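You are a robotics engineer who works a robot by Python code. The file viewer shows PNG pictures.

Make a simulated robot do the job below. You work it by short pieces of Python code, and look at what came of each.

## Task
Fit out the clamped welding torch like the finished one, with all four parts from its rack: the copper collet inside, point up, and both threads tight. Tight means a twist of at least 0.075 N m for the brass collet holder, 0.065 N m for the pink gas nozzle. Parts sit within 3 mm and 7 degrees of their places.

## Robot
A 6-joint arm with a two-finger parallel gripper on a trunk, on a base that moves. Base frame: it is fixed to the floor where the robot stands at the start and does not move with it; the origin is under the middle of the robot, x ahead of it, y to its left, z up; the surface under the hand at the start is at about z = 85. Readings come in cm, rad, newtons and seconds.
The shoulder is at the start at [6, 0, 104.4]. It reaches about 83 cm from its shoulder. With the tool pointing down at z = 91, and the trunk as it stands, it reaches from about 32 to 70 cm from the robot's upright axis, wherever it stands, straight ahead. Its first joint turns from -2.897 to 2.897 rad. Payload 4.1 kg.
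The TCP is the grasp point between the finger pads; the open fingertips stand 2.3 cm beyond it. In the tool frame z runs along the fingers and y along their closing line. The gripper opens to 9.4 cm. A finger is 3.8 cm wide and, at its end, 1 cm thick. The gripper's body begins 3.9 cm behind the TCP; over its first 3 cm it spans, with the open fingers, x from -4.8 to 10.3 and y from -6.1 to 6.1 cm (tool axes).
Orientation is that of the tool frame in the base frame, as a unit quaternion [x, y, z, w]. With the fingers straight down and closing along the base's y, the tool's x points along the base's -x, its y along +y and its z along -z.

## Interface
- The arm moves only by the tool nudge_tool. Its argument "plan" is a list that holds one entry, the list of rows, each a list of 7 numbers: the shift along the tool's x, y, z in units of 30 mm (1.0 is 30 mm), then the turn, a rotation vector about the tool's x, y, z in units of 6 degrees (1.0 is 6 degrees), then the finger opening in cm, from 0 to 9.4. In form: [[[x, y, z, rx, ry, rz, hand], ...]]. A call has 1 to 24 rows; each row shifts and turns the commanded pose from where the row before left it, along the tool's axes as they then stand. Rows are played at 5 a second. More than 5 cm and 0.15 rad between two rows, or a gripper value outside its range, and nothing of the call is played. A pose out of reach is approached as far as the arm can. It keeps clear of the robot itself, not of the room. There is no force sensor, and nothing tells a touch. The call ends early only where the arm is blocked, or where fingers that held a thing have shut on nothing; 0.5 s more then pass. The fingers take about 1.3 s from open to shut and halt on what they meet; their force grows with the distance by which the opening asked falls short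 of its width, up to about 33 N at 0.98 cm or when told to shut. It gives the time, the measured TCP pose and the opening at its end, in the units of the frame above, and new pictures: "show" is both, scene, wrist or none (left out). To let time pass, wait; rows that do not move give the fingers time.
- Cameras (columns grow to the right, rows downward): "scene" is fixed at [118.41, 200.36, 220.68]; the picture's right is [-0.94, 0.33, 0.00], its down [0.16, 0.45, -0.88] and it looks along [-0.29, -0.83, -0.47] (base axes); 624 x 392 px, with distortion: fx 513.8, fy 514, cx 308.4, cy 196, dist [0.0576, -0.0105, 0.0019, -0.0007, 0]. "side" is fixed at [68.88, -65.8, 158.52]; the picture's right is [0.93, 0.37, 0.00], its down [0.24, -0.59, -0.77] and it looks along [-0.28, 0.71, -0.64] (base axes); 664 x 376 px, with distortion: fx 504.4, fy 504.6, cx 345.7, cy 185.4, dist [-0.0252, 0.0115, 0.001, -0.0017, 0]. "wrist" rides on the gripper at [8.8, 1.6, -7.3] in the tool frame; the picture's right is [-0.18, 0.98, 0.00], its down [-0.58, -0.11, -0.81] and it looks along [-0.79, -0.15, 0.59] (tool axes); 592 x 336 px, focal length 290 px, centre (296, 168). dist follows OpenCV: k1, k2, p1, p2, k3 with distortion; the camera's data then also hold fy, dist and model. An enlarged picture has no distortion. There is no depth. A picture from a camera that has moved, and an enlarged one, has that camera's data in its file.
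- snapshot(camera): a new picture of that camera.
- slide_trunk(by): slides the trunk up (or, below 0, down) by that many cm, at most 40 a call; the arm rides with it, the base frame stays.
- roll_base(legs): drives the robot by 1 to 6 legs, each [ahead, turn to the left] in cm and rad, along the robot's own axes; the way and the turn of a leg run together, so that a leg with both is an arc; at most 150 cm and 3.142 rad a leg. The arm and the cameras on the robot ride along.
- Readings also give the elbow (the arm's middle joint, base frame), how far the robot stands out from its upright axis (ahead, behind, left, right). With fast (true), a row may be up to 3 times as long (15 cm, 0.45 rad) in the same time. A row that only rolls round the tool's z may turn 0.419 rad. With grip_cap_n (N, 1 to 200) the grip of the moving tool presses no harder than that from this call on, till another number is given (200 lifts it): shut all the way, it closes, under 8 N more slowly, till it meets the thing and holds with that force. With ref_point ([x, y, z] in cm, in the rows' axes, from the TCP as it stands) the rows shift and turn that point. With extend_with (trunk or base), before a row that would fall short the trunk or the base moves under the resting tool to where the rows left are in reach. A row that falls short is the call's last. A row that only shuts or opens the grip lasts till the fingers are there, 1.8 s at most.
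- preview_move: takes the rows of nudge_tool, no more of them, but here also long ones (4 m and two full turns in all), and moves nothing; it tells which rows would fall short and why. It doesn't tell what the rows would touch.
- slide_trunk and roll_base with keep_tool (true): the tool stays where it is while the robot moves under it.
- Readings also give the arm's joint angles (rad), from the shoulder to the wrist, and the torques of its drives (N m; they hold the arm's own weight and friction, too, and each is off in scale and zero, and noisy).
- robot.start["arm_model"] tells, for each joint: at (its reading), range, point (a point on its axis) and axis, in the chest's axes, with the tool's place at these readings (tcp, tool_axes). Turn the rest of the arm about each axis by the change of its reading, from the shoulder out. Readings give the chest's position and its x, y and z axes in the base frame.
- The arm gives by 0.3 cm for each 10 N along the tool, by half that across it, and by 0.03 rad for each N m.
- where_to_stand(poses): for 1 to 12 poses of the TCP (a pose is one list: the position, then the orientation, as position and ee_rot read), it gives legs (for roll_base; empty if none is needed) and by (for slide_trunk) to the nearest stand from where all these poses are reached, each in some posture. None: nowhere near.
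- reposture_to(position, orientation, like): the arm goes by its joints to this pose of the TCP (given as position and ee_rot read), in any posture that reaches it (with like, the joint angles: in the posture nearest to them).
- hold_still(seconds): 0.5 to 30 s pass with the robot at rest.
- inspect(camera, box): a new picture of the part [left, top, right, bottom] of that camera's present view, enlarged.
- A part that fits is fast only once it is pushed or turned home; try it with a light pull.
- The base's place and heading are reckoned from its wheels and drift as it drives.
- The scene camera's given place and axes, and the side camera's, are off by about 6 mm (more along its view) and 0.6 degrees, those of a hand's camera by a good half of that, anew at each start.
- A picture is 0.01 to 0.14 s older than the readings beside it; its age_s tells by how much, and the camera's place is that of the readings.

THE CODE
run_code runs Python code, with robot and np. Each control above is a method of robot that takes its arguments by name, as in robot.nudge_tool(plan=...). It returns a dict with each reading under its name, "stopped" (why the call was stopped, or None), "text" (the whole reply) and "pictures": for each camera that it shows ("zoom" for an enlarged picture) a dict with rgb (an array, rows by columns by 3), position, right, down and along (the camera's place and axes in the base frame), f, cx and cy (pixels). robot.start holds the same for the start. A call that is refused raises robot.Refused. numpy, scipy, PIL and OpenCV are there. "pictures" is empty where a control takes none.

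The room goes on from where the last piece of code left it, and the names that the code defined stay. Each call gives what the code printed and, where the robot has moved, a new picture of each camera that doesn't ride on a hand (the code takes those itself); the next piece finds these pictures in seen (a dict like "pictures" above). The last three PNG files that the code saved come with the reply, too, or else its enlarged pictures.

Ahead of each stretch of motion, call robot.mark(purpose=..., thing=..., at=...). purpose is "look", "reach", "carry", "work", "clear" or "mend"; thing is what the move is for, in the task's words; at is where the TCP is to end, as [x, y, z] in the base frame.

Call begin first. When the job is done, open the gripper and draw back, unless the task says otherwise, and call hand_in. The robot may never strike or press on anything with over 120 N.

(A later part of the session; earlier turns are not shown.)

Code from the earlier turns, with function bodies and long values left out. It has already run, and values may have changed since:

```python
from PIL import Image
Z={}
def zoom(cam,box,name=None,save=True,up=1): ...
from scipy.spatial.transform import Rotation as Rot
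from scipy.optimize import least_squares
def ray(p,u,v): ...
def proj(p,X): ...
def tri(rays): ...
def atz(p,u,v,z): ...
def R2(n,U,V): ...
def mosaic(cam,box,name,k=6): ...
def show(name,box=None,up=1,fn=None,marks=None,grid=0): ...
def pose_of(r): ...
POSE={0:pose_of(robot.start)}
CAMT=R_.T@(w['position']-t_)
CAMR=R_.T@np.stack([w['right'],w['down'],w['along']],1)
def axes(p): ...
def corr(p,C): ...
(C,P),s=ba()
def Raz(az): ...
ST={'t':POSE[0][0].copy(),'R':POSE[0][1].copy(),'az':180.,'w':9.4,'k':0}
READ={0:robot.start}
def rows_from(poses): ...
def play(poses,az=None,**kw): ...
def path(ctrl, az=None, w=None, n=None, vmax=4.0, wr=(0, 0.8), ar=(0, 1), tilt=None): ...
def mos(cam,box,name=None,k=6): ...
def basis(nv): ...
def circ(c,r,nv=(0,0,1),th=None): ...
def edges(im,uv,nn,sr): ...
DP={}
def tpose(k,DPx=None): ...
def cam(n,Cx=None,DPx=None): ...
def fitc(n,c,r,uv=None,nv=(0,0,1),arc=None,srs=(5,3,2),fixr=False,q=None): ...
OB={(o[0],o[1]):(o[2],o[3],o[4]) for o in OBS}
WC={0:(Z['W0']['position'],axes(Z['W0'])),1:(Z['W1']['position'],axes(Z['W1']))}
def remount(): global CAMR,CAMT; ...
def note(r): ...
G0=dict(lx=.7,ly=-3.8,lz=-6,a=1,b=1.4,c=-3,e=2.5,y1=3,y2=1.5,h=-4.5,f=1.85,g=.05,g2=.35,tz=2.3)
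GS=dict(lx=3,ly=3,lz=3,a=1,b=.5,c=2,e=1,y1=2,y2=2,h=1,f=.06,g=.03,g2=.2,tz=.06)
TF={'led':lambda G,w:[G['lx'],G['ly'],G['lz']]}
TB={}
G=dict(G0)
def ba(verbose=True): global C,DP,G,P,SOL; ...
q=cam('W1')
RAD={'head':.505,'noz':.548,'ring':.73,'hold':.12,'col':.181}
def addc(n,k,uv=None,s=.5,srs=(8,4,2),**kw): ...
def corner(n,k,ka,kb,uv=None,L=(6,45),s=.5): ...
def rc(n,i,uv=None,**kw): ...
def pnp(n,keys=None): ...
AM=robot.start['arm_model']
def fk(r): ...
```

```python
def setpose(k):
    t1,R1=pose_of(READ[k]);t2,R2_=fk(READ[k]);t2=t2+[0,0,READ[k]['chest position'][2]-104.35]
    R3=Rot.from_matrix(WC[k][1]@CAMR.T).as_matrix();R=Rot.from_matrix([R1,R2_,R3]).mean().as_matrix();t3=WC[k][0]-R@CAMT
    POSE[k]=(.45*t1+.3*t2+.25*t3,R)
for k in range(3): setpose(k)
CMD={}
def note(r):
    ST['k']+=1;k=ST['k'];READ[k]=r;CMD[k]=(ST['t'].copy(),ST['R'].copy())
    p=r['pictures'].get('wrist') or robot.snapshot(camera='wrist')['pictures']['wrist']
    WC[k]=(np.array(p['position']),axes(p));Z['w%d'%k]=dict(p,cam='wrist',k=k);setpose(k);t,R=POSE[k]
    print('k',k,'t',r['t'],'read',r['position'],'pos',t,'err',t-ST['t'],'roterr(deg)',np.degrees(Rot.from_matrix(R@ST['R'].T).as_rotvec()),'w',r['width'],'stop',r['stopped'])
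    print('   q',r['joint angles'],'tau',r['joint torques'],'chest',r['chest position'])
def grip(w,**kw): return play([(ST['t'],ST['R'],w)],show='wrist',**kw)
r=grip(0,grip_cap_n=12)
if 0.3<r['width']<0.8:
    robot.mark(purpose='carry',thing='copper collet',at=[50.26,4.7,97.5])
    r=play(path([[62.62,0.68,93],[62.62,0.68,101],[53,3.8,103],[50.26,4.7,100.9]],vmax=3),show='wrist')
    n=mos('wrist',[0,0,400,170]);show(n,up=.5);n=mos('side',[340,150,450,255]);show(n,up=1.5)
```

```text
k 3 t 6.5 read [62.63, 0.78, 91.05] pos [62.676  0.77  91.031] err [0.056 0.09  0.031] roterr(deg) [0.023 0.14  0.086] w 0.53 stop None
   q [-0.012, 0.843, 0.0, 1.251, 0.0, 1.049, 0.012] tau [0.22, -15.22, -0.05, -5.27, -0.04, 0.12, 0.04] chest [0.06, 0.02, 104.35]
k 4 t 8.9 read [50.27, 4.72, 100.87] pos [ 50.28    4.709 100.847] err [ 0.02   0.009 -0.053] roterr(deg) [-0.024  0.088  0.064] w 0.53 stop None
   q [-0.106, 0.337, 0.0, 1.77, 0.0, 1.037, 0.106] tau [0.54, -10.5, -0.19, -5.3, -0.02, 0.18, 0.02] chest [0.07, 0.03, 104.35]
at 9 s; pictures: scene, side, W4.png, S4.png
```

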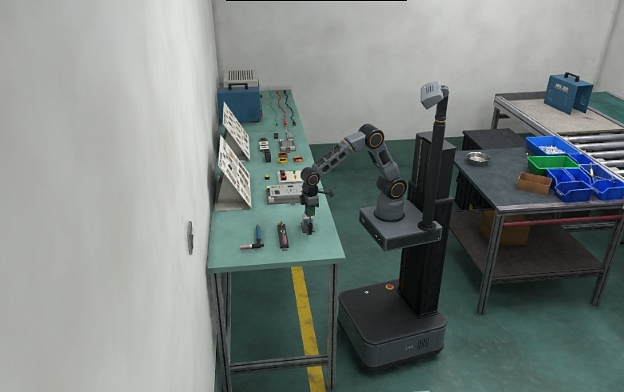

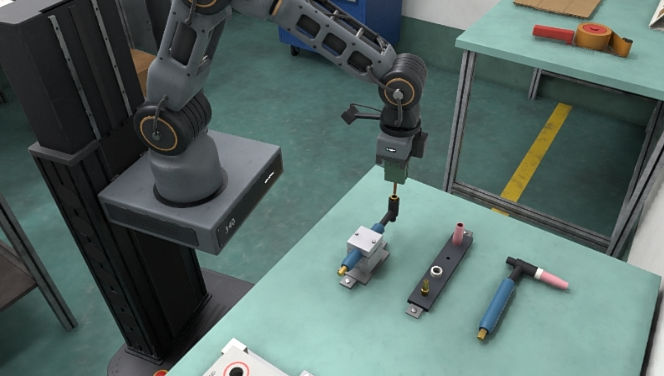

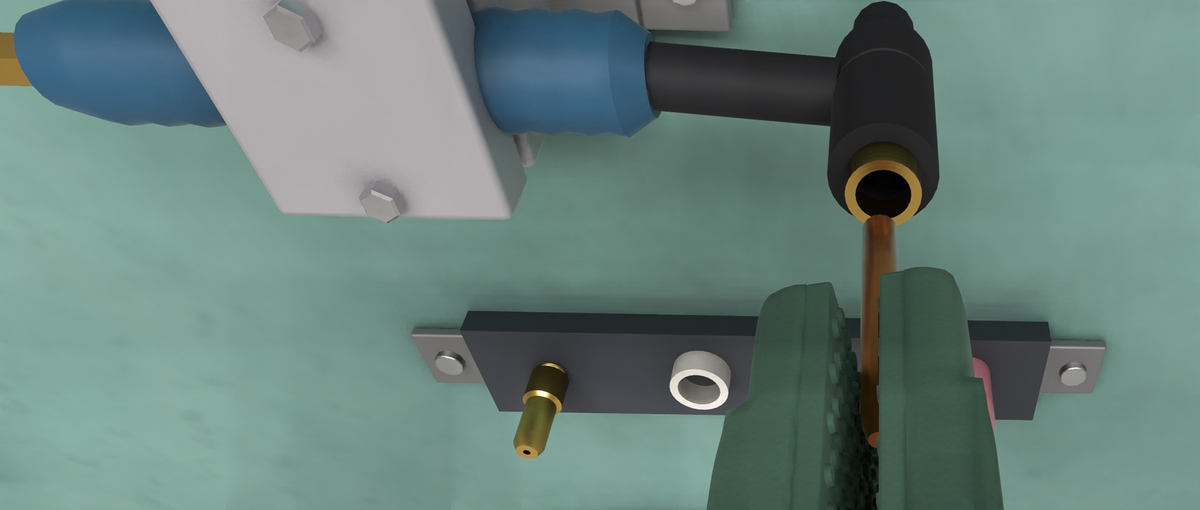

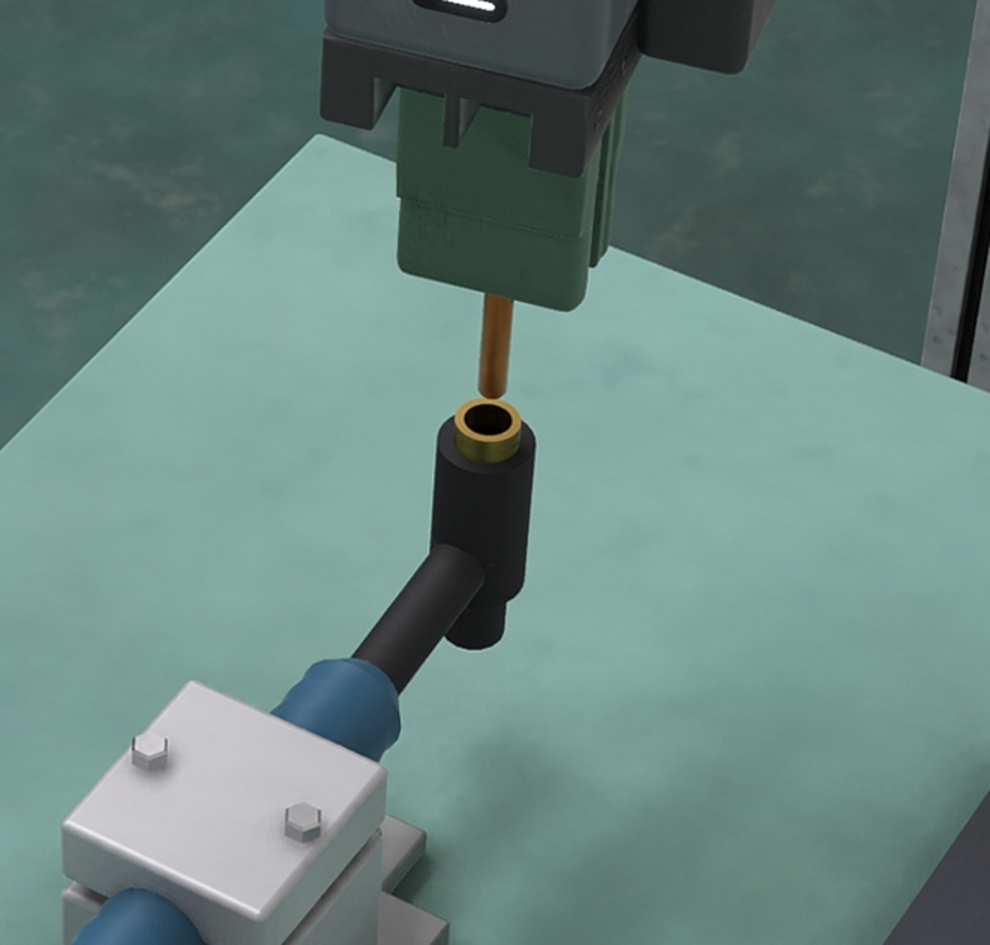

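```python
import inspect as _i
for k,u,v in [('hold',527,452),('ring',699,388)]: addc('W4',k,(u*2,v*2),srs=(4,2,2))
addc('W4','head',(883.5*2,195*2),arc=[(-135,135)])
for i,u,v in [(1,461,331),(2,499,410.5),(3,1033,419.5),(4,1050.5,342)]: rc('W4',i,(u*2,v*2),L=(5,35))
OB['boltL','W4']=(286*2,28*2,1.5);OB['boltR','W4']=(379*2,205*2,1.5);OB['rbolt1','W4']=(449*2,365*2,2);OB['rbolt2','W4']=(1073*2,376*2,2)
def ba(verbose=True):
    global C,P,G,SOL
    names=sorted({k for k,n in OB if sum(1 for a,b in OB if a==k)>1});ob={kn:v for kn,v in OB.items() if kn[0] in names}
    pics={n for k,n in list(ob)+list(TB)};ks=sorted({Z[n]['k'] for n in pics});gk=list(G0)
    X0=[P[k] if k in P else tri([ray(cam(n),*ob[a,n][:2]) for a,n in ob if a==k])[0] for k in names]
    def un(x):
        i=21+len(gk);j=i+6*len(ks)
        return {'side':x[:7],'scene':x[7:14],'wrist':x[14:21]},dict(zip(gk,x[21:i])),dict(zip(ks,x[i:j].reshape(-1,6))),dict(zip(names,x[j:].reshape(-1,3)))
    def res(x):
        Cx,Gx,Dx,Px=un(x);cs={n:cam(n,Cx,Dx) for n in pics};tp={k:tpose(k,Dx) for k in ks}
        r=[(proj(cs[n],Px[k])-[u,v])/s for (k,n),(u,v,s) in ob.items()]
        for (k,n),(u,v,s) in TB.items():
            kk=Z[n]['k'];t,R=tp[kk];r.append((proj(cs[n],t+R@TF[k](Gx,READ[kk]['width']))-[u,v])/s)
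        r+=[Cx['side']/([.6]*3+[.01]*3+[.003]),Cx['scene']/([.6]*3+[.01]*3+[.003]),Cx['wrist']/([.4]*3+[.007]*3+[.003]),[(Gx[g]-G0[g])/GS[g] for g in gk]]
        r+=[Dx[k]/([.035]*3+[.0009]*3) for k in ks]
        r.append([(Px['rackc%d'%i][2]-Px['rackc1'][2])/.003 for i in(2,3,4)])
        return np.concatenate(r)
    s=least_squares(res,np.r_[C['side'],C['scene'],C['wrist'],[G[g] for g in gk],np.ravel([DP.get(k,np.zeros(6)) for k in ks]),np.ravel(X0)],loss='soft_l1',f_scale=2,x_scale='jac')
    C,G,Dn,Pn=un(s.x);P.update(Pn);DP.update(Dn);SOL=s
    sd=un(np.sqrt(np.diag(np.linalg.inv(s.jac.T@s.jac))))
    if verbose:
        for k in C: print(k,C[k].round(4),sd[0][k])
        print({k:round(float(v),3) for k,v in G.items()})
        for k in ('head','hold','ring','noz','rackc1'): print(k,P[k],sd[3][k])
        for k in ks[-6:]:
            t,R=tpose(k);print(k,t,'dp',DP[k][:3],np.degrees(DP[k][3:]),*(['vs cmd',t-CMD[k][0],np.degrees(Rot.from_matrix(R@CMD[k][1].T).as_rotvec())] if k in CMD else []))
    for kn,e in zip(list(ob)+list(TB),s.fun[:2*(len(ob)+len(TB))].reshape(-1,2)):
        if np.abs(e).max()>2.5: print('big',kn,e)
ba()
c=show('W4',[1640,220,1900,560],3,'');Image.fromarray((255*(c/255.)**.5).astype(np.uint8)).save('a.png')
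show('S4',[280,190,380,320],7,'b')
mos('scene',[260,180,360,245]);show('C4',[200,120,400,300],5,'c')
```

```text
hold W4 uv [1053.607  904.804] vs pred [3.967 1.755] r 0.113 mad 0.05
ring W4 uv [1398.136  780.038] vs pred [3.048 2.062] r 0.727 mad 0.08
head W4 uv [1766.7    390.249] vs pred [ 7.395 -6.564] r 0.509 mad 0.09
rackc1 W4 [919.167 661.31 ] vs pred [3.535 2.218]
rackc2 W4 [998.481 823.034] vs pred [3.769 3.563]
rackc3 W4 [2065.358  840.446] vs pred [0.815 2.459]
rackc4 W4 [2103.12   683.347] vs pred [1.147 2.715]
side [-0.461  0.23  -0.841 -0.007  0.002 -0.001 -0.   ] [0.174 0.174 0.168 0.001 0.002 0.001 0.003]
scene [-0.03   0.056  0.422  0.003 -0.004  0.007 -0.002] [0.4   0.447 0.425 0.001 0.002 0.001 0.002]
wrist [ 0.59   0.142  0.134 -0.004  0.    -0.009 -0.001] [0.027 0.015 0.066 0.001 0.001 0.001 0.002]
{'lx': 0.652, 'ly': -4.873, 'lz': -7.55, 'a': 0.992, 'b': 1.559, 'c': -3.316, 'e': 2.615, 'y1': 3.939, 'y2': 2.164, 'h': -4.825, 'f': 1.841, 'g': 0.08, 'g2': 0.427, 'tz': 2.296}
head [50.215  4.779 94.096] [0.03  0.025 0.069]
hold [60.602 -9.112 89.596] [0.031 0.029 0.067]
ring [61.427 -3.801 86.9  ] [0.033 0.026 0.069]
noz [63.279  5.324 90.706] [0.034 0.027 0.068]
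rackc1 [ 58.141 -11.153  85.993] [0.034 0.033 0.069]
0 [ 34.242 -25.982 114.516] dp [-0.     0.014  0.021] [ 0.026 -0.036  0.012]
1 [62.654  0.333 94.446] dp [ 0.006  0.014 -0.016] [-0.008  0.007  0.032]
2 [62.653  0.663 90.983] dp [-0.012 -0.047 -0.002] [-0.037  0.016 -0.004]
4 [ 50.287   4.72  100.846] dp [ 0.007  0.01  -0.001] [ 0.007  0.008 -0.019] vs cmd [ 0.027  0.02  -0.054] [-0.017  0.096  0.044]
at 9 s; pictures: a.png, b.png, c.png
```

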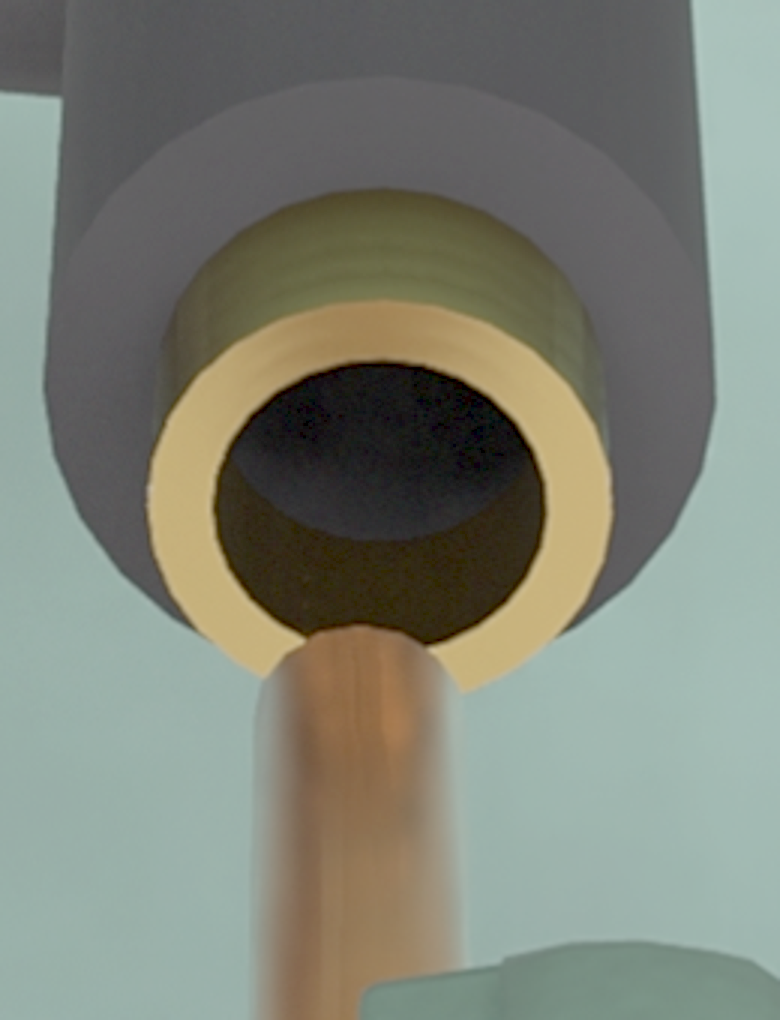

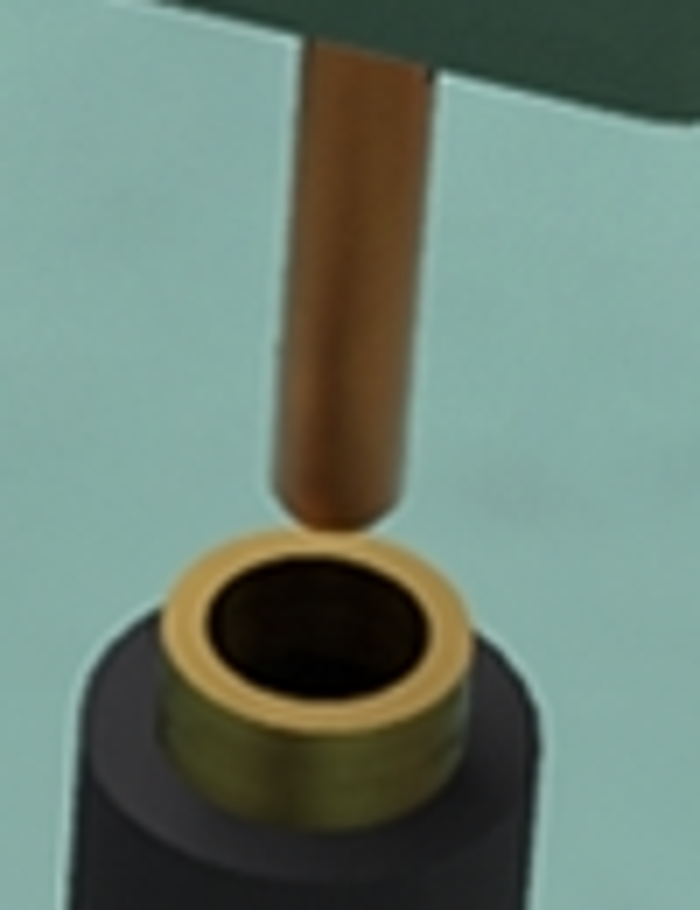

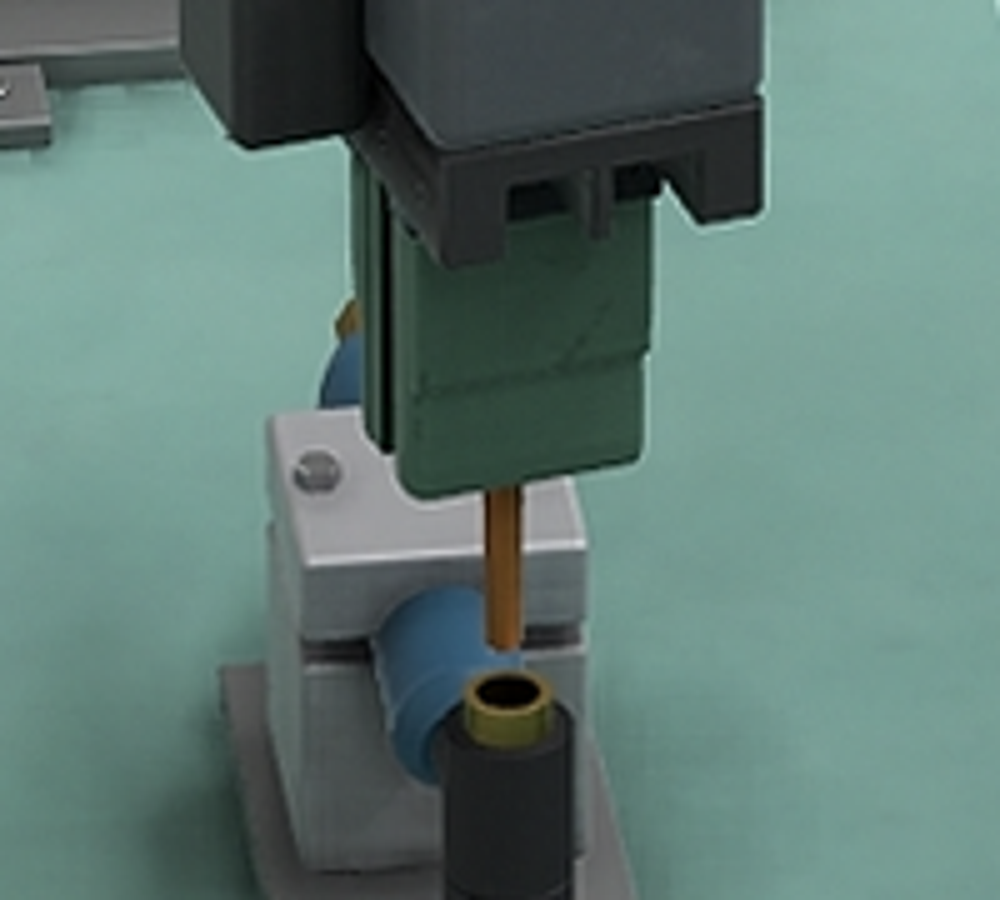

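```python
cb,e=tri([ray(cam('W4'),1640+361/3,220+712/3),ray(cam('S4'),280+339/7,190+490/7),ray(cam('C4'),200+504/5,120+642/5)]);print(cb,e)
d=P['head']-cb;print(d)
assert np.abs(d[:2]).max()<.2
tgt=ST['t']+[d[0],d[1],d[2]-2.3]
r=play(path([ST['t']+[d[0],d[1],-.4],ST['t']+[d[0],d[1],-1],tgt],n=7),show='wrist')
n=mos('wrist',[90,30,400,180]);show(n,up=.7);n=mos('side',[340,160,450,222]);show(n,up=2)
```

```text
[50.271  4.709 95.005] [np.float64(0.006318723922656315), np.float64(0.014028163690162524), np.float64(0.012000022485197891)]
[-0.056  0.07  -0.91 ]
k 5 t 10.5 read [50.3, 4.81, 97.6] pos [50.261  4.808 97.637] err [ 0.057  0.039 -0.053] roterr(deg) [-0.012  0.17   0.022] w 0.53 stop None
   q [-0.108, 0.384, 0.0, 1.806, 0.0, 0.955, 0.108] tau [0.12, -11.28, -0.01, -4.8, 0.0, 0.07, 0.03] chest [0.07, 0.02, 104.34]
at 11 s; pictures: scene, side, W5.png, S5.png
```

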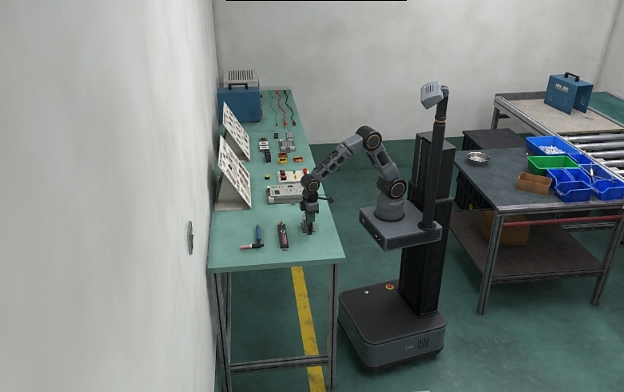

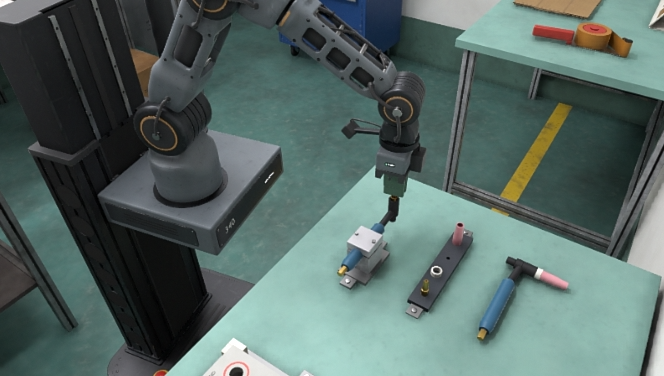

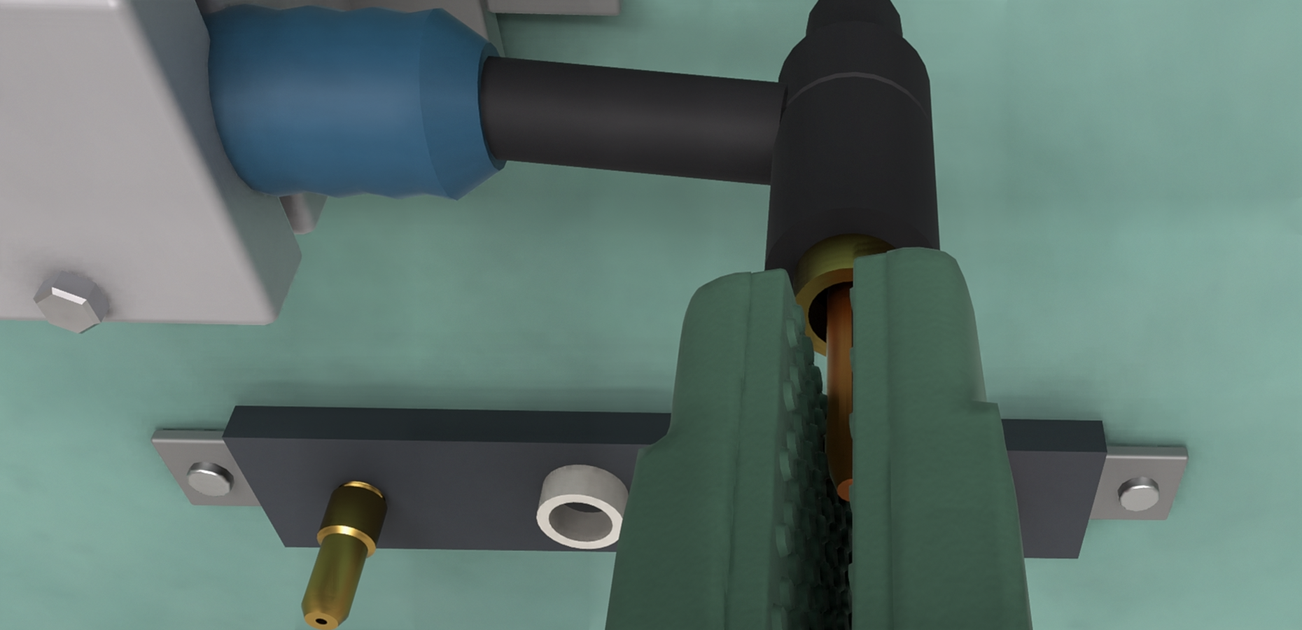

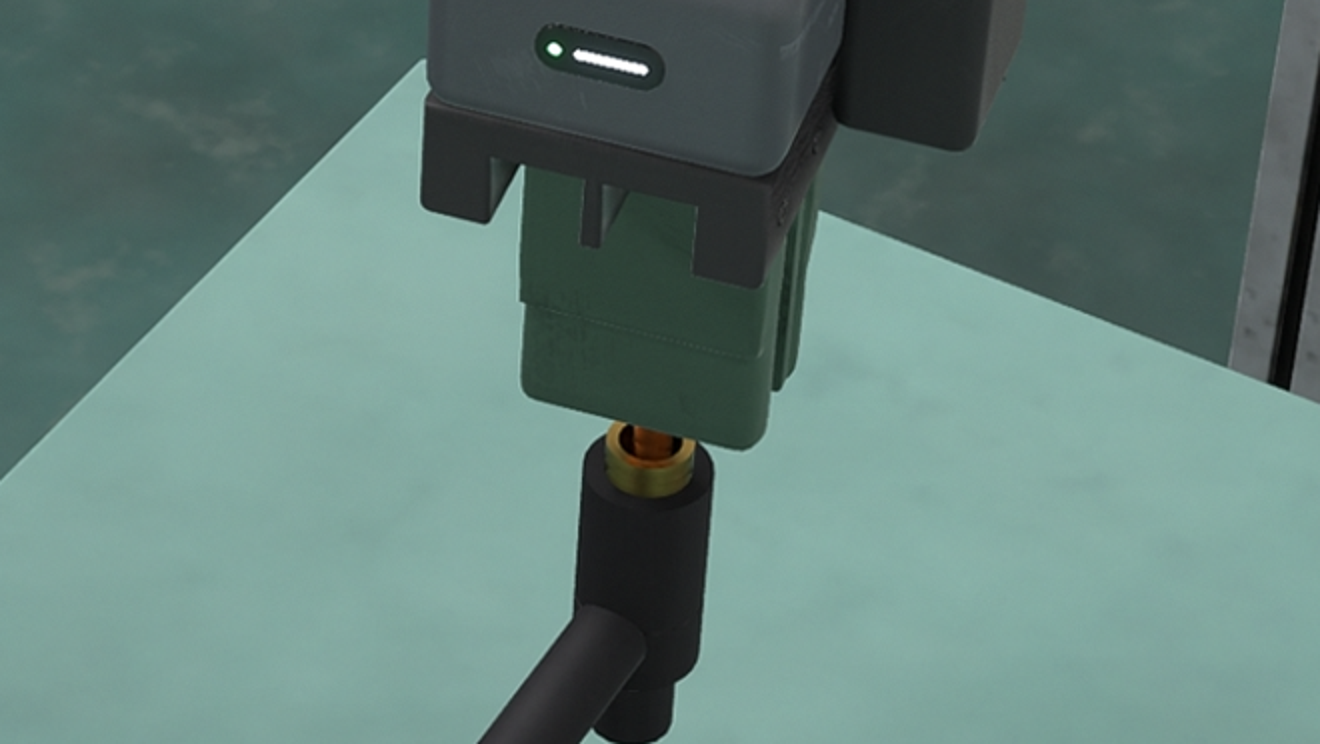

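```python
TB['led','S5']=(554.5/2,49/2,.7)
addc('W5','hold',(321/.7,621/.7),srs=(4,2,2));addc('W5','ring',(581/.7,521/.7),srs=(4,2,2))
for i,u,v in [(1,223,436),(2,286,547),(3,1078,558),(4,1107,452)]: rc('W5',i,(u/.7,v/.7),L=(5,35))
OB['boltR','W5']=(65/.7,311/.7,2)
robot.mark(purpose='carry',thing='copper collet',at=[50.2,4.77,96.7])
r=play(path([ST['t']+[0,0,-1.0]],n=4),show='wrist')
n=mos('wrist',[90,70,400,215]);show(n,up=.7);n=mos('side',[340,160,450,222]);show(n,up=2)
```

```text
hold W5 uv [459.15  887.904] vs pred [0.09  0.158] r 0.114 mad 0.1
ring W5 uv [829.685 746.359] vs pred [0.537 0.227] r 0.728 mad 0.09
rackc1 W5 [316.742 624.883] vs pred [ 0.298 -0.026]
rackc2 W5 [407.378 781.615] vs pred [0.107 0.13 ]
rackc3 W5 [1540.074  798.291] vs pred [0.842 0.581]
rackc4 W5 [1582.12   646.055] vs pred [1.035 0.324]
k 6 t 11.6 read [50.35, 4.81, 96.83] pos [50.303  4.817 96.793] err [0.099 0.047 0.103] roterr(deg) [-0.017  0.08   0.051] w 0.53 stop None
   q [-0.108, 0.398, 0.0, 1.815, 0.0, 0.932, 0.11] tau [0.07, -10.09, -0.15, -4.28, -0.03, 0.07, 0.07] chest [0.05, 0.02, 104.35]
at 12 s; pictures: scene, side, W6.png, S6.png
```

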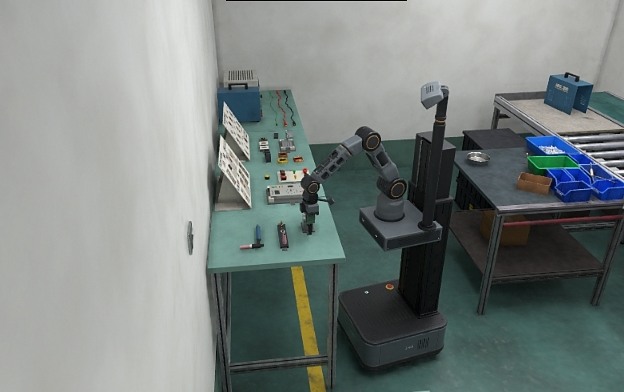

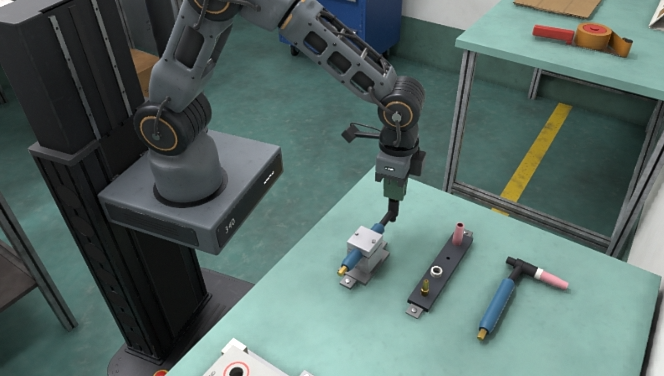

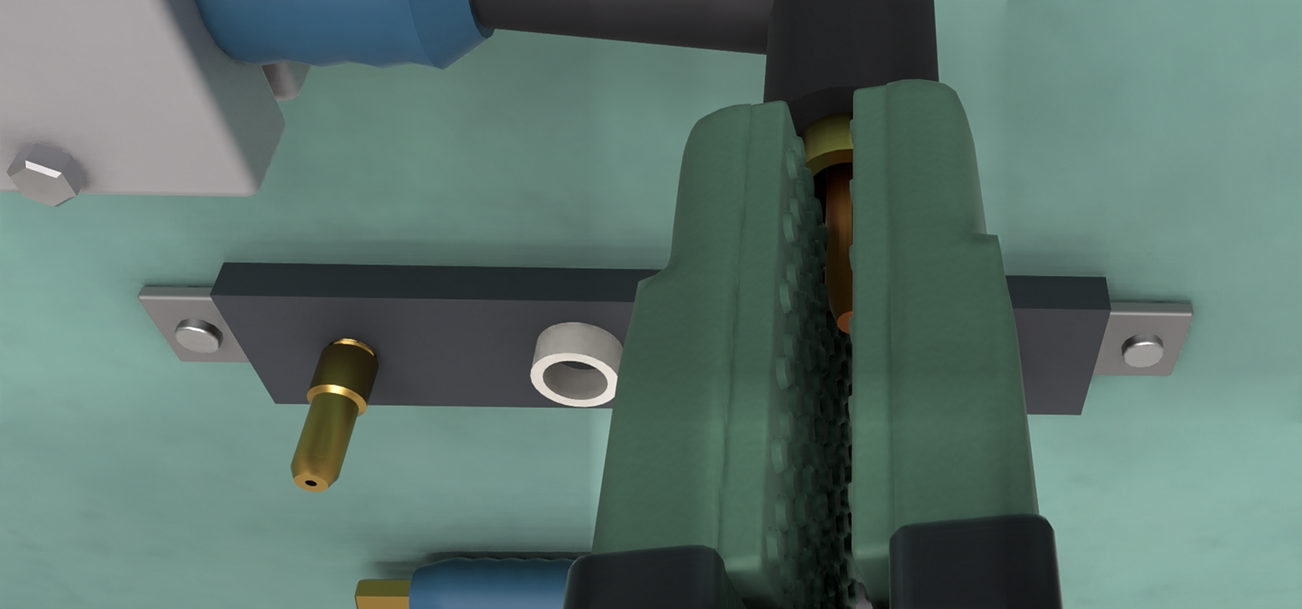

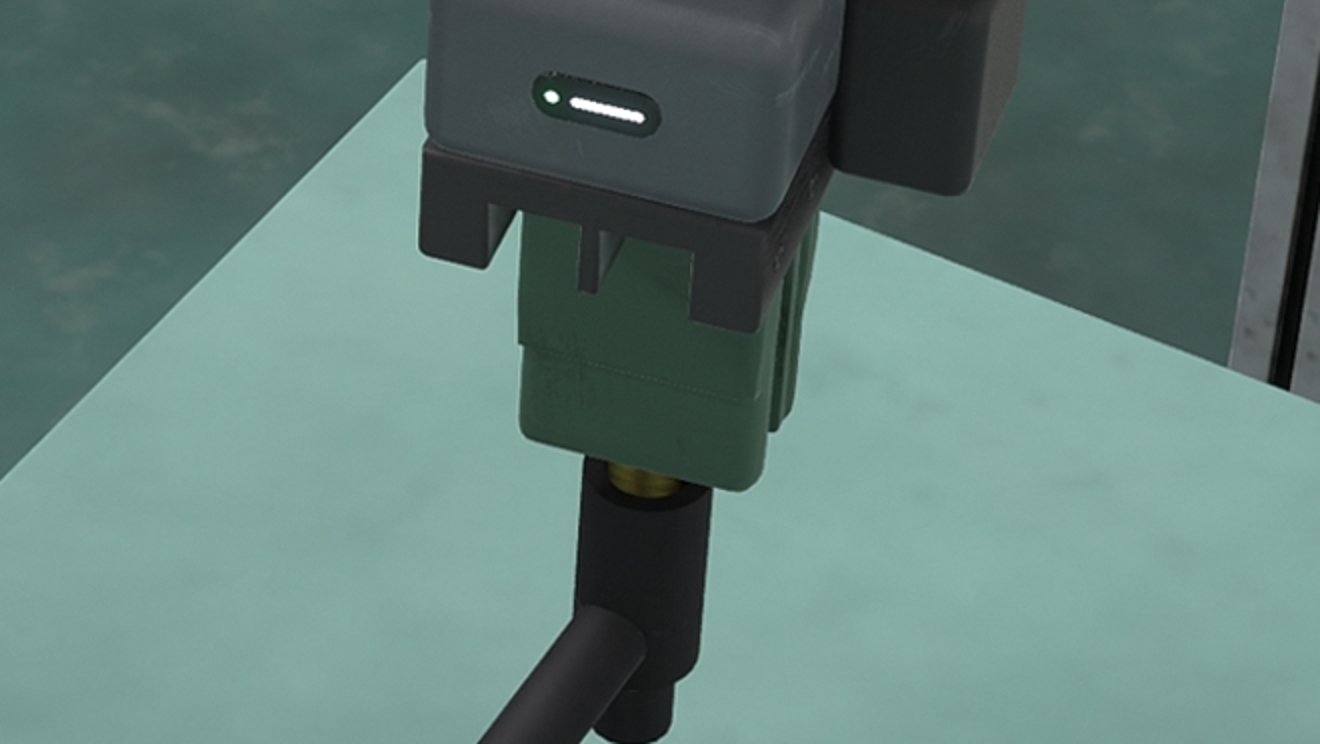

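```python
TB['led','S6']=(551.7/2,96.7/2,.7)
addc('W6','hold',(311/.7,483/.7),srs=(4,2,2));addc('W6','ring',(575/.7,379/.7),srs=(4,2,2))
for i,u,v in [(1,211,294),(2,276,403),(3,1081,414),(4,1111,310)]: rc('W6',i,(u/.7,v/.7),L=(5,35))
pnp('W5');pnp('W6')
robot.mark(purpose='clear',thing='copper collet',at=[50.2,4.77,99.5])
r=grip(2.0)
robot.mark(purpose='reach',thing='white insulator ring',at=[61.41,-3.8,88.58])
x,y,z=ST['t']
ps=path([[x,y,99],[x,y,102],[61.41,-3.8,100],[61.41,-3.8,92],[61.41,-3.8,88.58]],az=268,w=3.4,ar=(.1,.8),vmax=3)
for p_ in ps: print(p_[0])
r=play(ps,show='wrist')
n=mos('wrist',[100,0,500,220]);show(n,up=.55);n=mos('side',[370,185,480,320]);show(n,up=1.5);n=mos('scene',[240,190,340,255]);show(n,up=2)
```

```text
hold W6 uv [444.283 690.383] vs pred [ 2.453 -0.27 ] r 0.114 mad 0.07
ring W6 uv [821.937 543.889] vs pred [1.971 0.01 ] r 0.726 mad 0.08
rackc1 W6 [299.193 421.848] vs pred [2.776 0.193]
rackc2 W6 [393.425 576.954] vs pred [2.398 0.111]
rackc3 W6 [1544.106  593.002] vs pred [0.881 0.073]
rackc4 W6 [1587.47  442.54] vs pred [0.929 0.089]
pnp W5 [50.267  4.802 97.614] rot [-0.041  0.15   0.02 ] res [ 0.2  0.3 -0.2  0.1 -0.3  0.2  0.3 -0.2  0.  -0.3 -0.1  0.2  0.3 -0.9  0.1 -0.1 -0.5 -0.3 -0.2 -0. ]
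pnp W6 [50.276  4.806 96.817] rot [-0.027  0.097  0.034] res [ 0.1  0.1 -0.2  0.  -0.1  0.  -0.1 -0.2  0.2 -0.1  0.   0.1 -0.5 -0.2  0.5 -0.1  0.2 -0.2]
k 7 t 12.4 read [50.17, 4.87, 96.7] pos [50.207  4.847 96.701] err [0.003 0.077 0.011] roterr(deg) [-0.083  0.102  0.027] w 2.01 stop None
   q [-0.108, 0.398, 0.0, 1.817, -0.002, 0.929, 0.11] tau [0.13, -11.31, -0.18, -4.94, -0.05, 0.11, 0.07] chest [0.06, 0.03, 104.34]
[50.204  4.77  96.876]
[50.204  4.77  97.433]
[50.204  4.77  98.362]
[50.204  4.77  99.662]
[ 50.59    4.474 101.115]
[ 51.927   3.452 101.395]
[ 53.289   2.41  101.35 ]
[ 54.646   1.373 101.189]
[ 55.998   0.339 100.965]
[ 57.336  -0.684 100.64 ]
[ 58.639  -1.681 100.142]
[59.857 -2.613 99.38 ]
[60.854 -3.375 98.223]
[61.37  -3.77  96.652]
[61.41  -3.8   94.939]
[61.41  -3.8   93.223]
[61.41  -3.8   91.551]
[61.41  -3.8   90.251]
[61.41  -3.8   89.323]
[61.41  -3.8   88.766]
[61.41 -3.8  88.58]
k 8 t 16.9 read [61.45, -3.65, 88.59] pos [61.481 -3.717 88.572] err [ 0.071  0.083 -0.008] roterr(deg) [ 0.002  0.049 -0.055] w 3.34 stop None
   q [0.068, 0.846, 0.0, 1.326, 0.0, 0.969, -1.602] tau [0.41, -15.09, -0.26, -4.86, -0.11, 0.08, 0.04] chest [0.06, 0.02, 104.35]
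at 17 s; pictures: scene, side, W8.png, S8.png, C8.png
```

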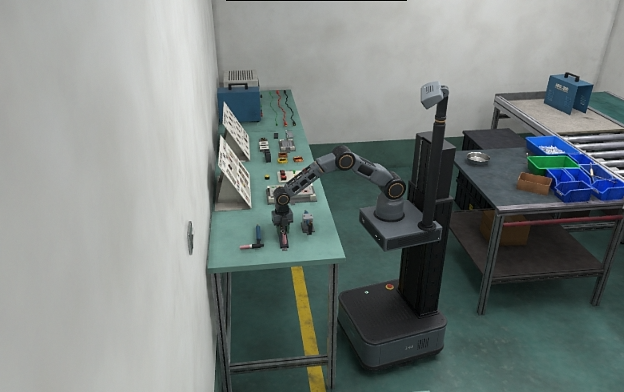

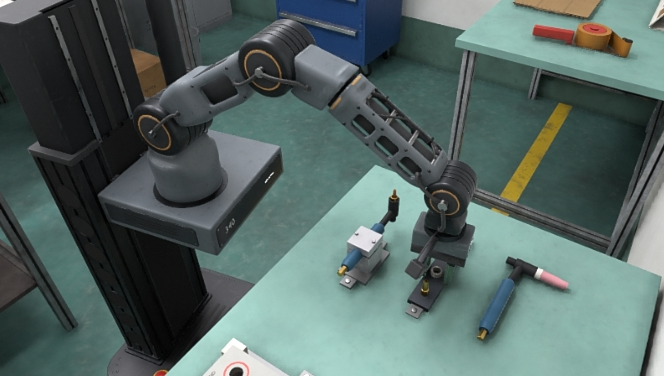

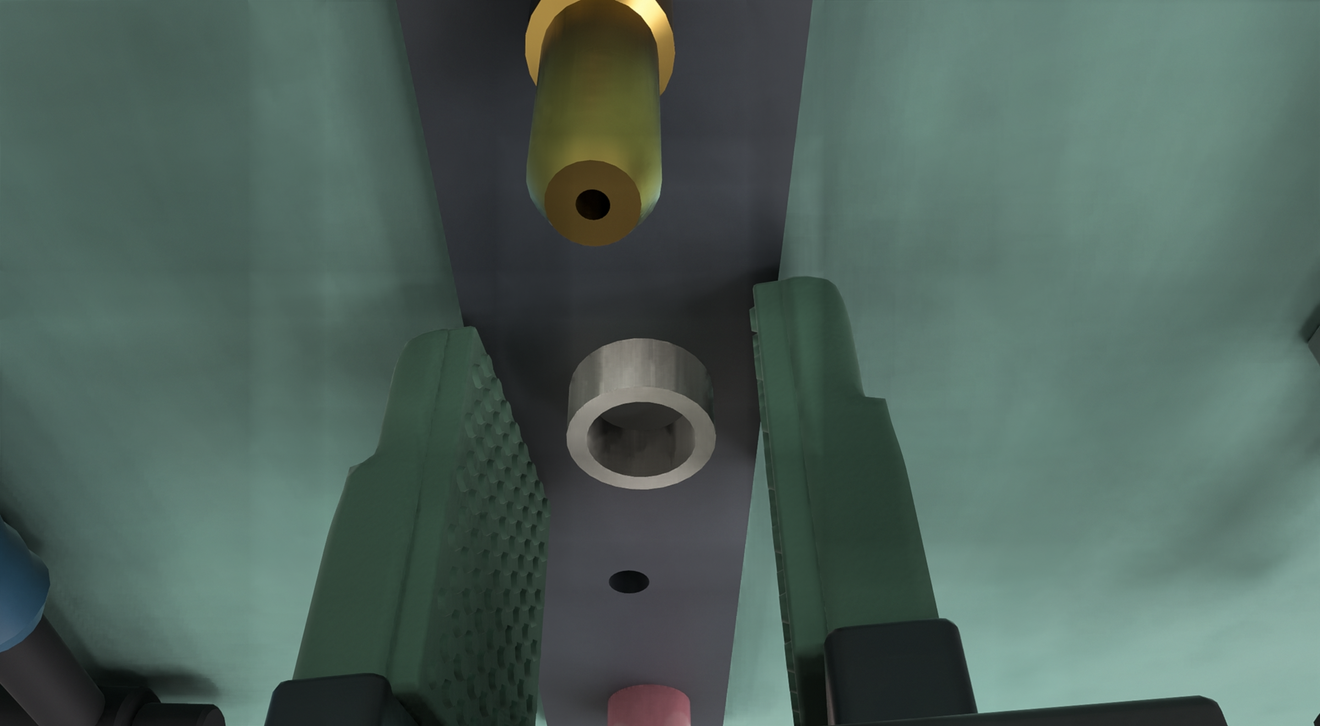

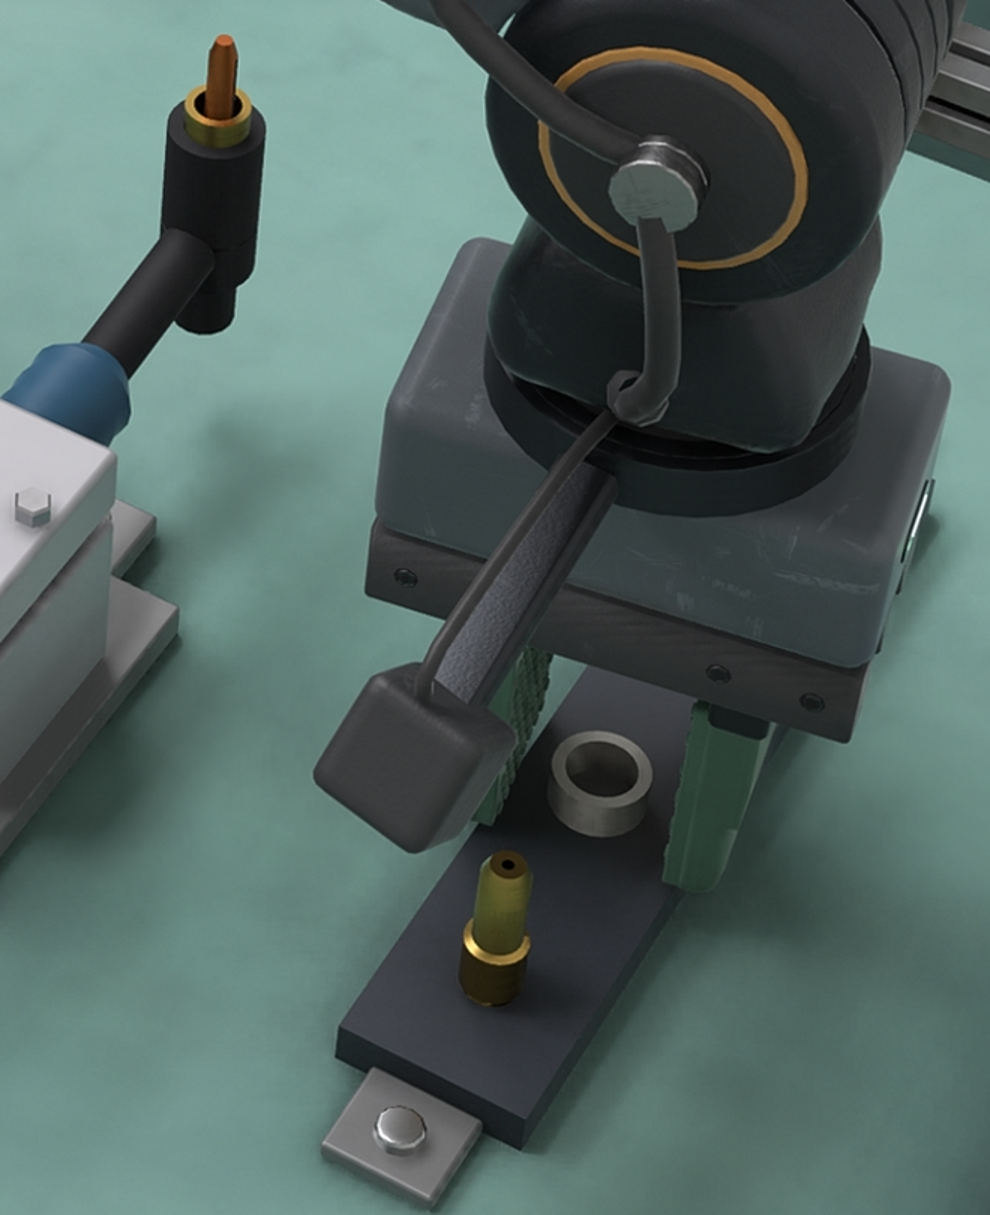

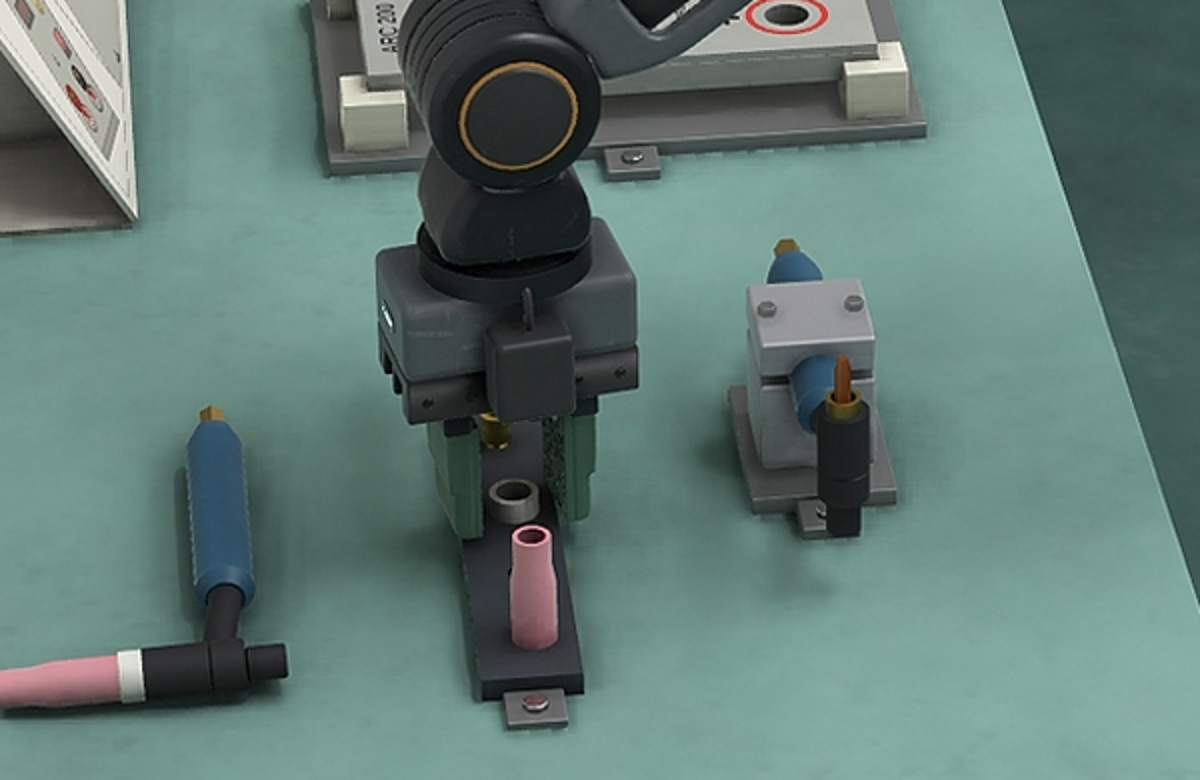

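```python
ST['az']=268.
def play(poses,**kw):
    rows=rows_from(poses);kw.setdefault('show','wrist')
    r=robot.nudge_tool(plan=[rows],**kw)
    ST['az']-=6*sum(x[5] for x in rows)
    ST['t'],ST['R'],ST['w']=np.array(poses[-1][0]),poses[-1][1],poses[-1][2]
    note(r);return r
addc('W8','hold',(593/.55,205/.55),srs=(4,2,2));addc('W8','ring',(641/.55,441/.55),srs=(6,3,2))
for k,u,v in [('b1pp',405.5,577),('b2pm',718.5,674),('b1pm',812.5,703)]: TB[k,'S8']=(u/1.5,v/1.5,.7)
for k,u,v in [('b1mm',428,403),('b1mp',621,371.5)]: TB[k,'C8']=(u/2,v/2,.7)
ba()
for n in ('W1','W2','W8'):
    print(n,'ring out',fitc(n,P['ring'],1.02,srs=(6,3,2))['r'],'in',fitc(n,P['ring'],.73)['r'])
print('spigot',fitc('W4',P['head'],.71,arc=[(-135,135)])['r'])
def fitz(n,c,r,arc,srs=(8,4,2),fixr=False):
    q=cam(n);c=np.array(c,float);v=q['position']-c;th=np.arctan2(v[1],v[0])+np.radians(np.concatenate([np.arange(a,b,2.) for a,b in arc]))
    for sr in srs:
        uvs=proj(q,circ(c,r,th=th));tg=proj(q,circ(c,r,th=th+1e-3))-uvs;tg/=np.linalg.norm(tg,axis=1)[:,None];nn=tg[:,::-1]*[1,-1]
        e,g=edges(q['rgb'],uvs,nn,sr)
        s=least_squares(lambda x:((proj(q,circ(c+[0,0,x[0]],r+x[1]*(not fixr),th=th))-e)*nn).sum(1),[0,0.],loss='cauchy',f_scale=max(.4,sr/4));c=c+[0,0,s.x[0]];r+=s.x[1]*(not fixr)
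    return round(c[2],3),round(r,3),round(np.median(np.abs(s.fun)),2)
print('ring bottom',fitz('W8',P['ring']-[0,0,.9],1.02,[(-80,80)]),fitz('W2',P['ring']-[0,0,.9],1.02,[(-80,80)]))
print('shoulder',fitz('W4',P['head']-[0,0,.6],.71,[(-70,70)]),fitz('W4',P['head']-[0,0,.6],1.05,[(-140,140)]))
print('collet tip',tri([ray(cam('S8'),224/1.5,41/1.5),ray(cam('C8'),842.5/2,357/2)]))
t,R=tpose(8);print('ring in tool',R.T@(P['ring']-t))
```

```text
hold W8 uv [1078.014  372.631] vs pred [0.631 9.016] r 0.124 mad 0.06
ring W8 uv [1165.954  802.092] vs pred [0.938 4.847] r 0.731 mad 0.15
side [-0.443  0.153 -0.782 -0.007  0.002 -0.001  0.001] [0.13  0.151 0.164 0.001 0.001 0.001 0.003]
scene [ 0.069  0.016  0.378  0.003 -0.004  0.007 -0.002] [0.379 0.44  0.412 0.001 0.002 0.001 0.002]
wrist [ 0.589  0.142  0.119 -0.005  0.001 -0.009 -0.   ] [0.023 0.011 0.064 0.001 0.001 0.001 0.001]
{'lx': 0.652, 'ly': -4.884, 'lz': -7.575, 'a': 0.992, 'b': 1.572, 'c': -3.335, 'e': 2.604, 'y1': 3.942, 'y2': 2.164, 'h': -4.831, 'f': 1.84, 'g': 0.081, 'g2': 0.428, 'tz': 2.297}
head [50.222  4.787 94.094] [0.022 0.019 0.066]
hold [60.603 -9.098 89.586] [0.021 0.022 0.065]
ring [61.423 -3.785 86.896] [0.021 0.02  0.065]
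noz [63.28   5.336 90.699] [0.024 0.021 0.065]
rackc1 [ 58.139 -11.137  85.985] [0.023 0.026 0.066]
1 [62.658  0.343 94.437] dp [ 0.011  0.024 -0.026] [0.005 0.004 0.036]
2 [62.656  0.675 90.973] dp [-0.009 -0.035 -0.012] [-0.028  0.012 -0.002]
4 [ 50.291   4.726 100.854] dp [0.011 0.017 0.007] [ 0.016  0.007 -0.01 ] vs cmd [ 0.031  0.026 -0.046] [-0.008  0.095  0.053]
5 [50.27   4.817 97.63 ] dp [ 0.008  0.009 -0.007] [-0.027 -0.001 -0.007] vs cmd [ 0.066  0.047 -0.06 ] [-0.038  0.168  0.014]
6 [50.277  4.815 96.82 ] dp [-0.026 -0.002  0.026] [-0.006  0.002 -0.011] vs cmd [0.073 0.045 0.129] [-0.023  0.082  0.04 ]
8 [61.472 -3.751 88.568] dp [-0.008 -0.034 -0.004] [-0.011 -0.008 -0.007] vs cmd [ 0.062  0.049 -0.012] [-0.009  0.041 -0.062]
W1 ring out 1.0001472004051488 in 0.729438272778011
W2 ring out 0.9998247079097184 in 0.7295659613201879
W8 ring out 1.0024886901668026 in 0.7327710592574258
spigot 0.702668811748916
ring bottom (np.float64(85.991), np.float64(1.0), np.float64(0.15)) (np.float64(85.996), np.float64(0.999), np.float64(0.17))
shoulder (np.float64(93.503), np.float64(0.702), np.float64(0.1)) (np.float64(93.491), np.float64(1.046), np.float64(0.19))
collet tip (array([50.249,  4.732, 95.922]), [np.float64(0.01053253989402108), np.float64(0.010532539894019618)])
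ring in tool [0.035 0.046 1.672]
at 17 s; pictures: none, as the robot has not moved
```

```python
r=grip(0,grip_cap_n=16)
n=mos('wrist',[250,95,348,151]);t,R=tpose(ST['k']);t8,R8=tpose(8)
f=fitc(n,t+R@R8.T@(P['ring']-t8),.731,arc=[(-180,180)]);print('ring in tool',R.T@(f['c']-t),f['r'],f['mad'])
def chain(*segs):
    sv=dict(ST);out=[]
    for ctrl,kw in segs:
        ps=path(ctrl,**kw);out+=ps;ST['t'],ST['R'],ST['w']=ps[-1];ST['az']=kw.get('az',ST['az'])
    ST.update(sv);return out
assert 1.7<r['width']<2.1 and np.abs((R.T@(f['c']-t))[:2]).max()<.12
robot.mark(purpose='carry',thing='white insulator ring',at=[50.2,4.8,96.1])
x,y,z=ST['t'];X,Y=50.172,4.775
ps=chain(([[x,y,92],[59.5,-2.3,101],[X+.8,Y-.6,102],[X,Y,99.7]],dict(vmax=2.6)),([[X,Y,97.0]],dict(n=6)))
for p_ in ps: print(p_[0])
r=play(ps)
n=mos('wrist',[180,20,440,160]);show(n,up=.8);n=mos('side',[340,160,450,235]);show(n,up=2);n=mos('scene',[260,185,360,250]);show(n,[200,100,400,280],4)
```

```text
k 9 t 18.3 read [61.36, -3.82, 88.47] pos [61.413 -3.768 88.571] err [ 0.003  0.032 -0.009] roterr(deg) [ 0.022  0.065 -0.082] w 1.88 stop None
   q [0.068, 0.846, 0.0, 1.326, 0.0, 0.97, -1.602] tau [-0.19, -14.84, -0.25, -5.1, -0.13, 0.13, 0.09] chest [0.06, 0.03, 104.35]
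ring in tool [ 0.024 -0.002  1.651] 0.7345323911642034 0.15733715205558793
[61.405 -3.796 89.061]
[61.341 -3.745 90.503]
[61.092 -3.55  92.889]
[60.682 -3.228 95.377]
[60.08  -2.758 97.797]
[58.867 -1.826 99.804]
[ 57.106  -0.484 101.023]
[ 55.125   1.022 101.513]
[ 53.102   2.557 101.559]
[ 51.243   3.966 101.022]
[ 50.36    4.634 100.119]
[50.172  4.775 99.7  ]
[50.172  4.775 99.485]
[50.172  4.775 98.918]
[50.172  4.775 98.35 ]
[50.172  4.775 97.782]
[50.172  4.775 97.215]
[50.172  4.775 97.   ]
k 10 t 22.2 read [50.21, 4.75, 96.98] pos [50.151  4.774 97.003] err [-0.021 -0.001  0.003] roterr(deg) [ 0.034  0.07  -0.053] w 1.88 stop None
   q [-0.108, 0.391, 0.0, 1.819, 0.0, 0.932, -1.426] tau [0.36, -11.04, -0.23, -4.65, -0.08, 0.08, 0.05] chest [0.07, 0.02, 104.35]
at 22 s; pictures: scene, side, W10.png, S10.png, C10.png
```

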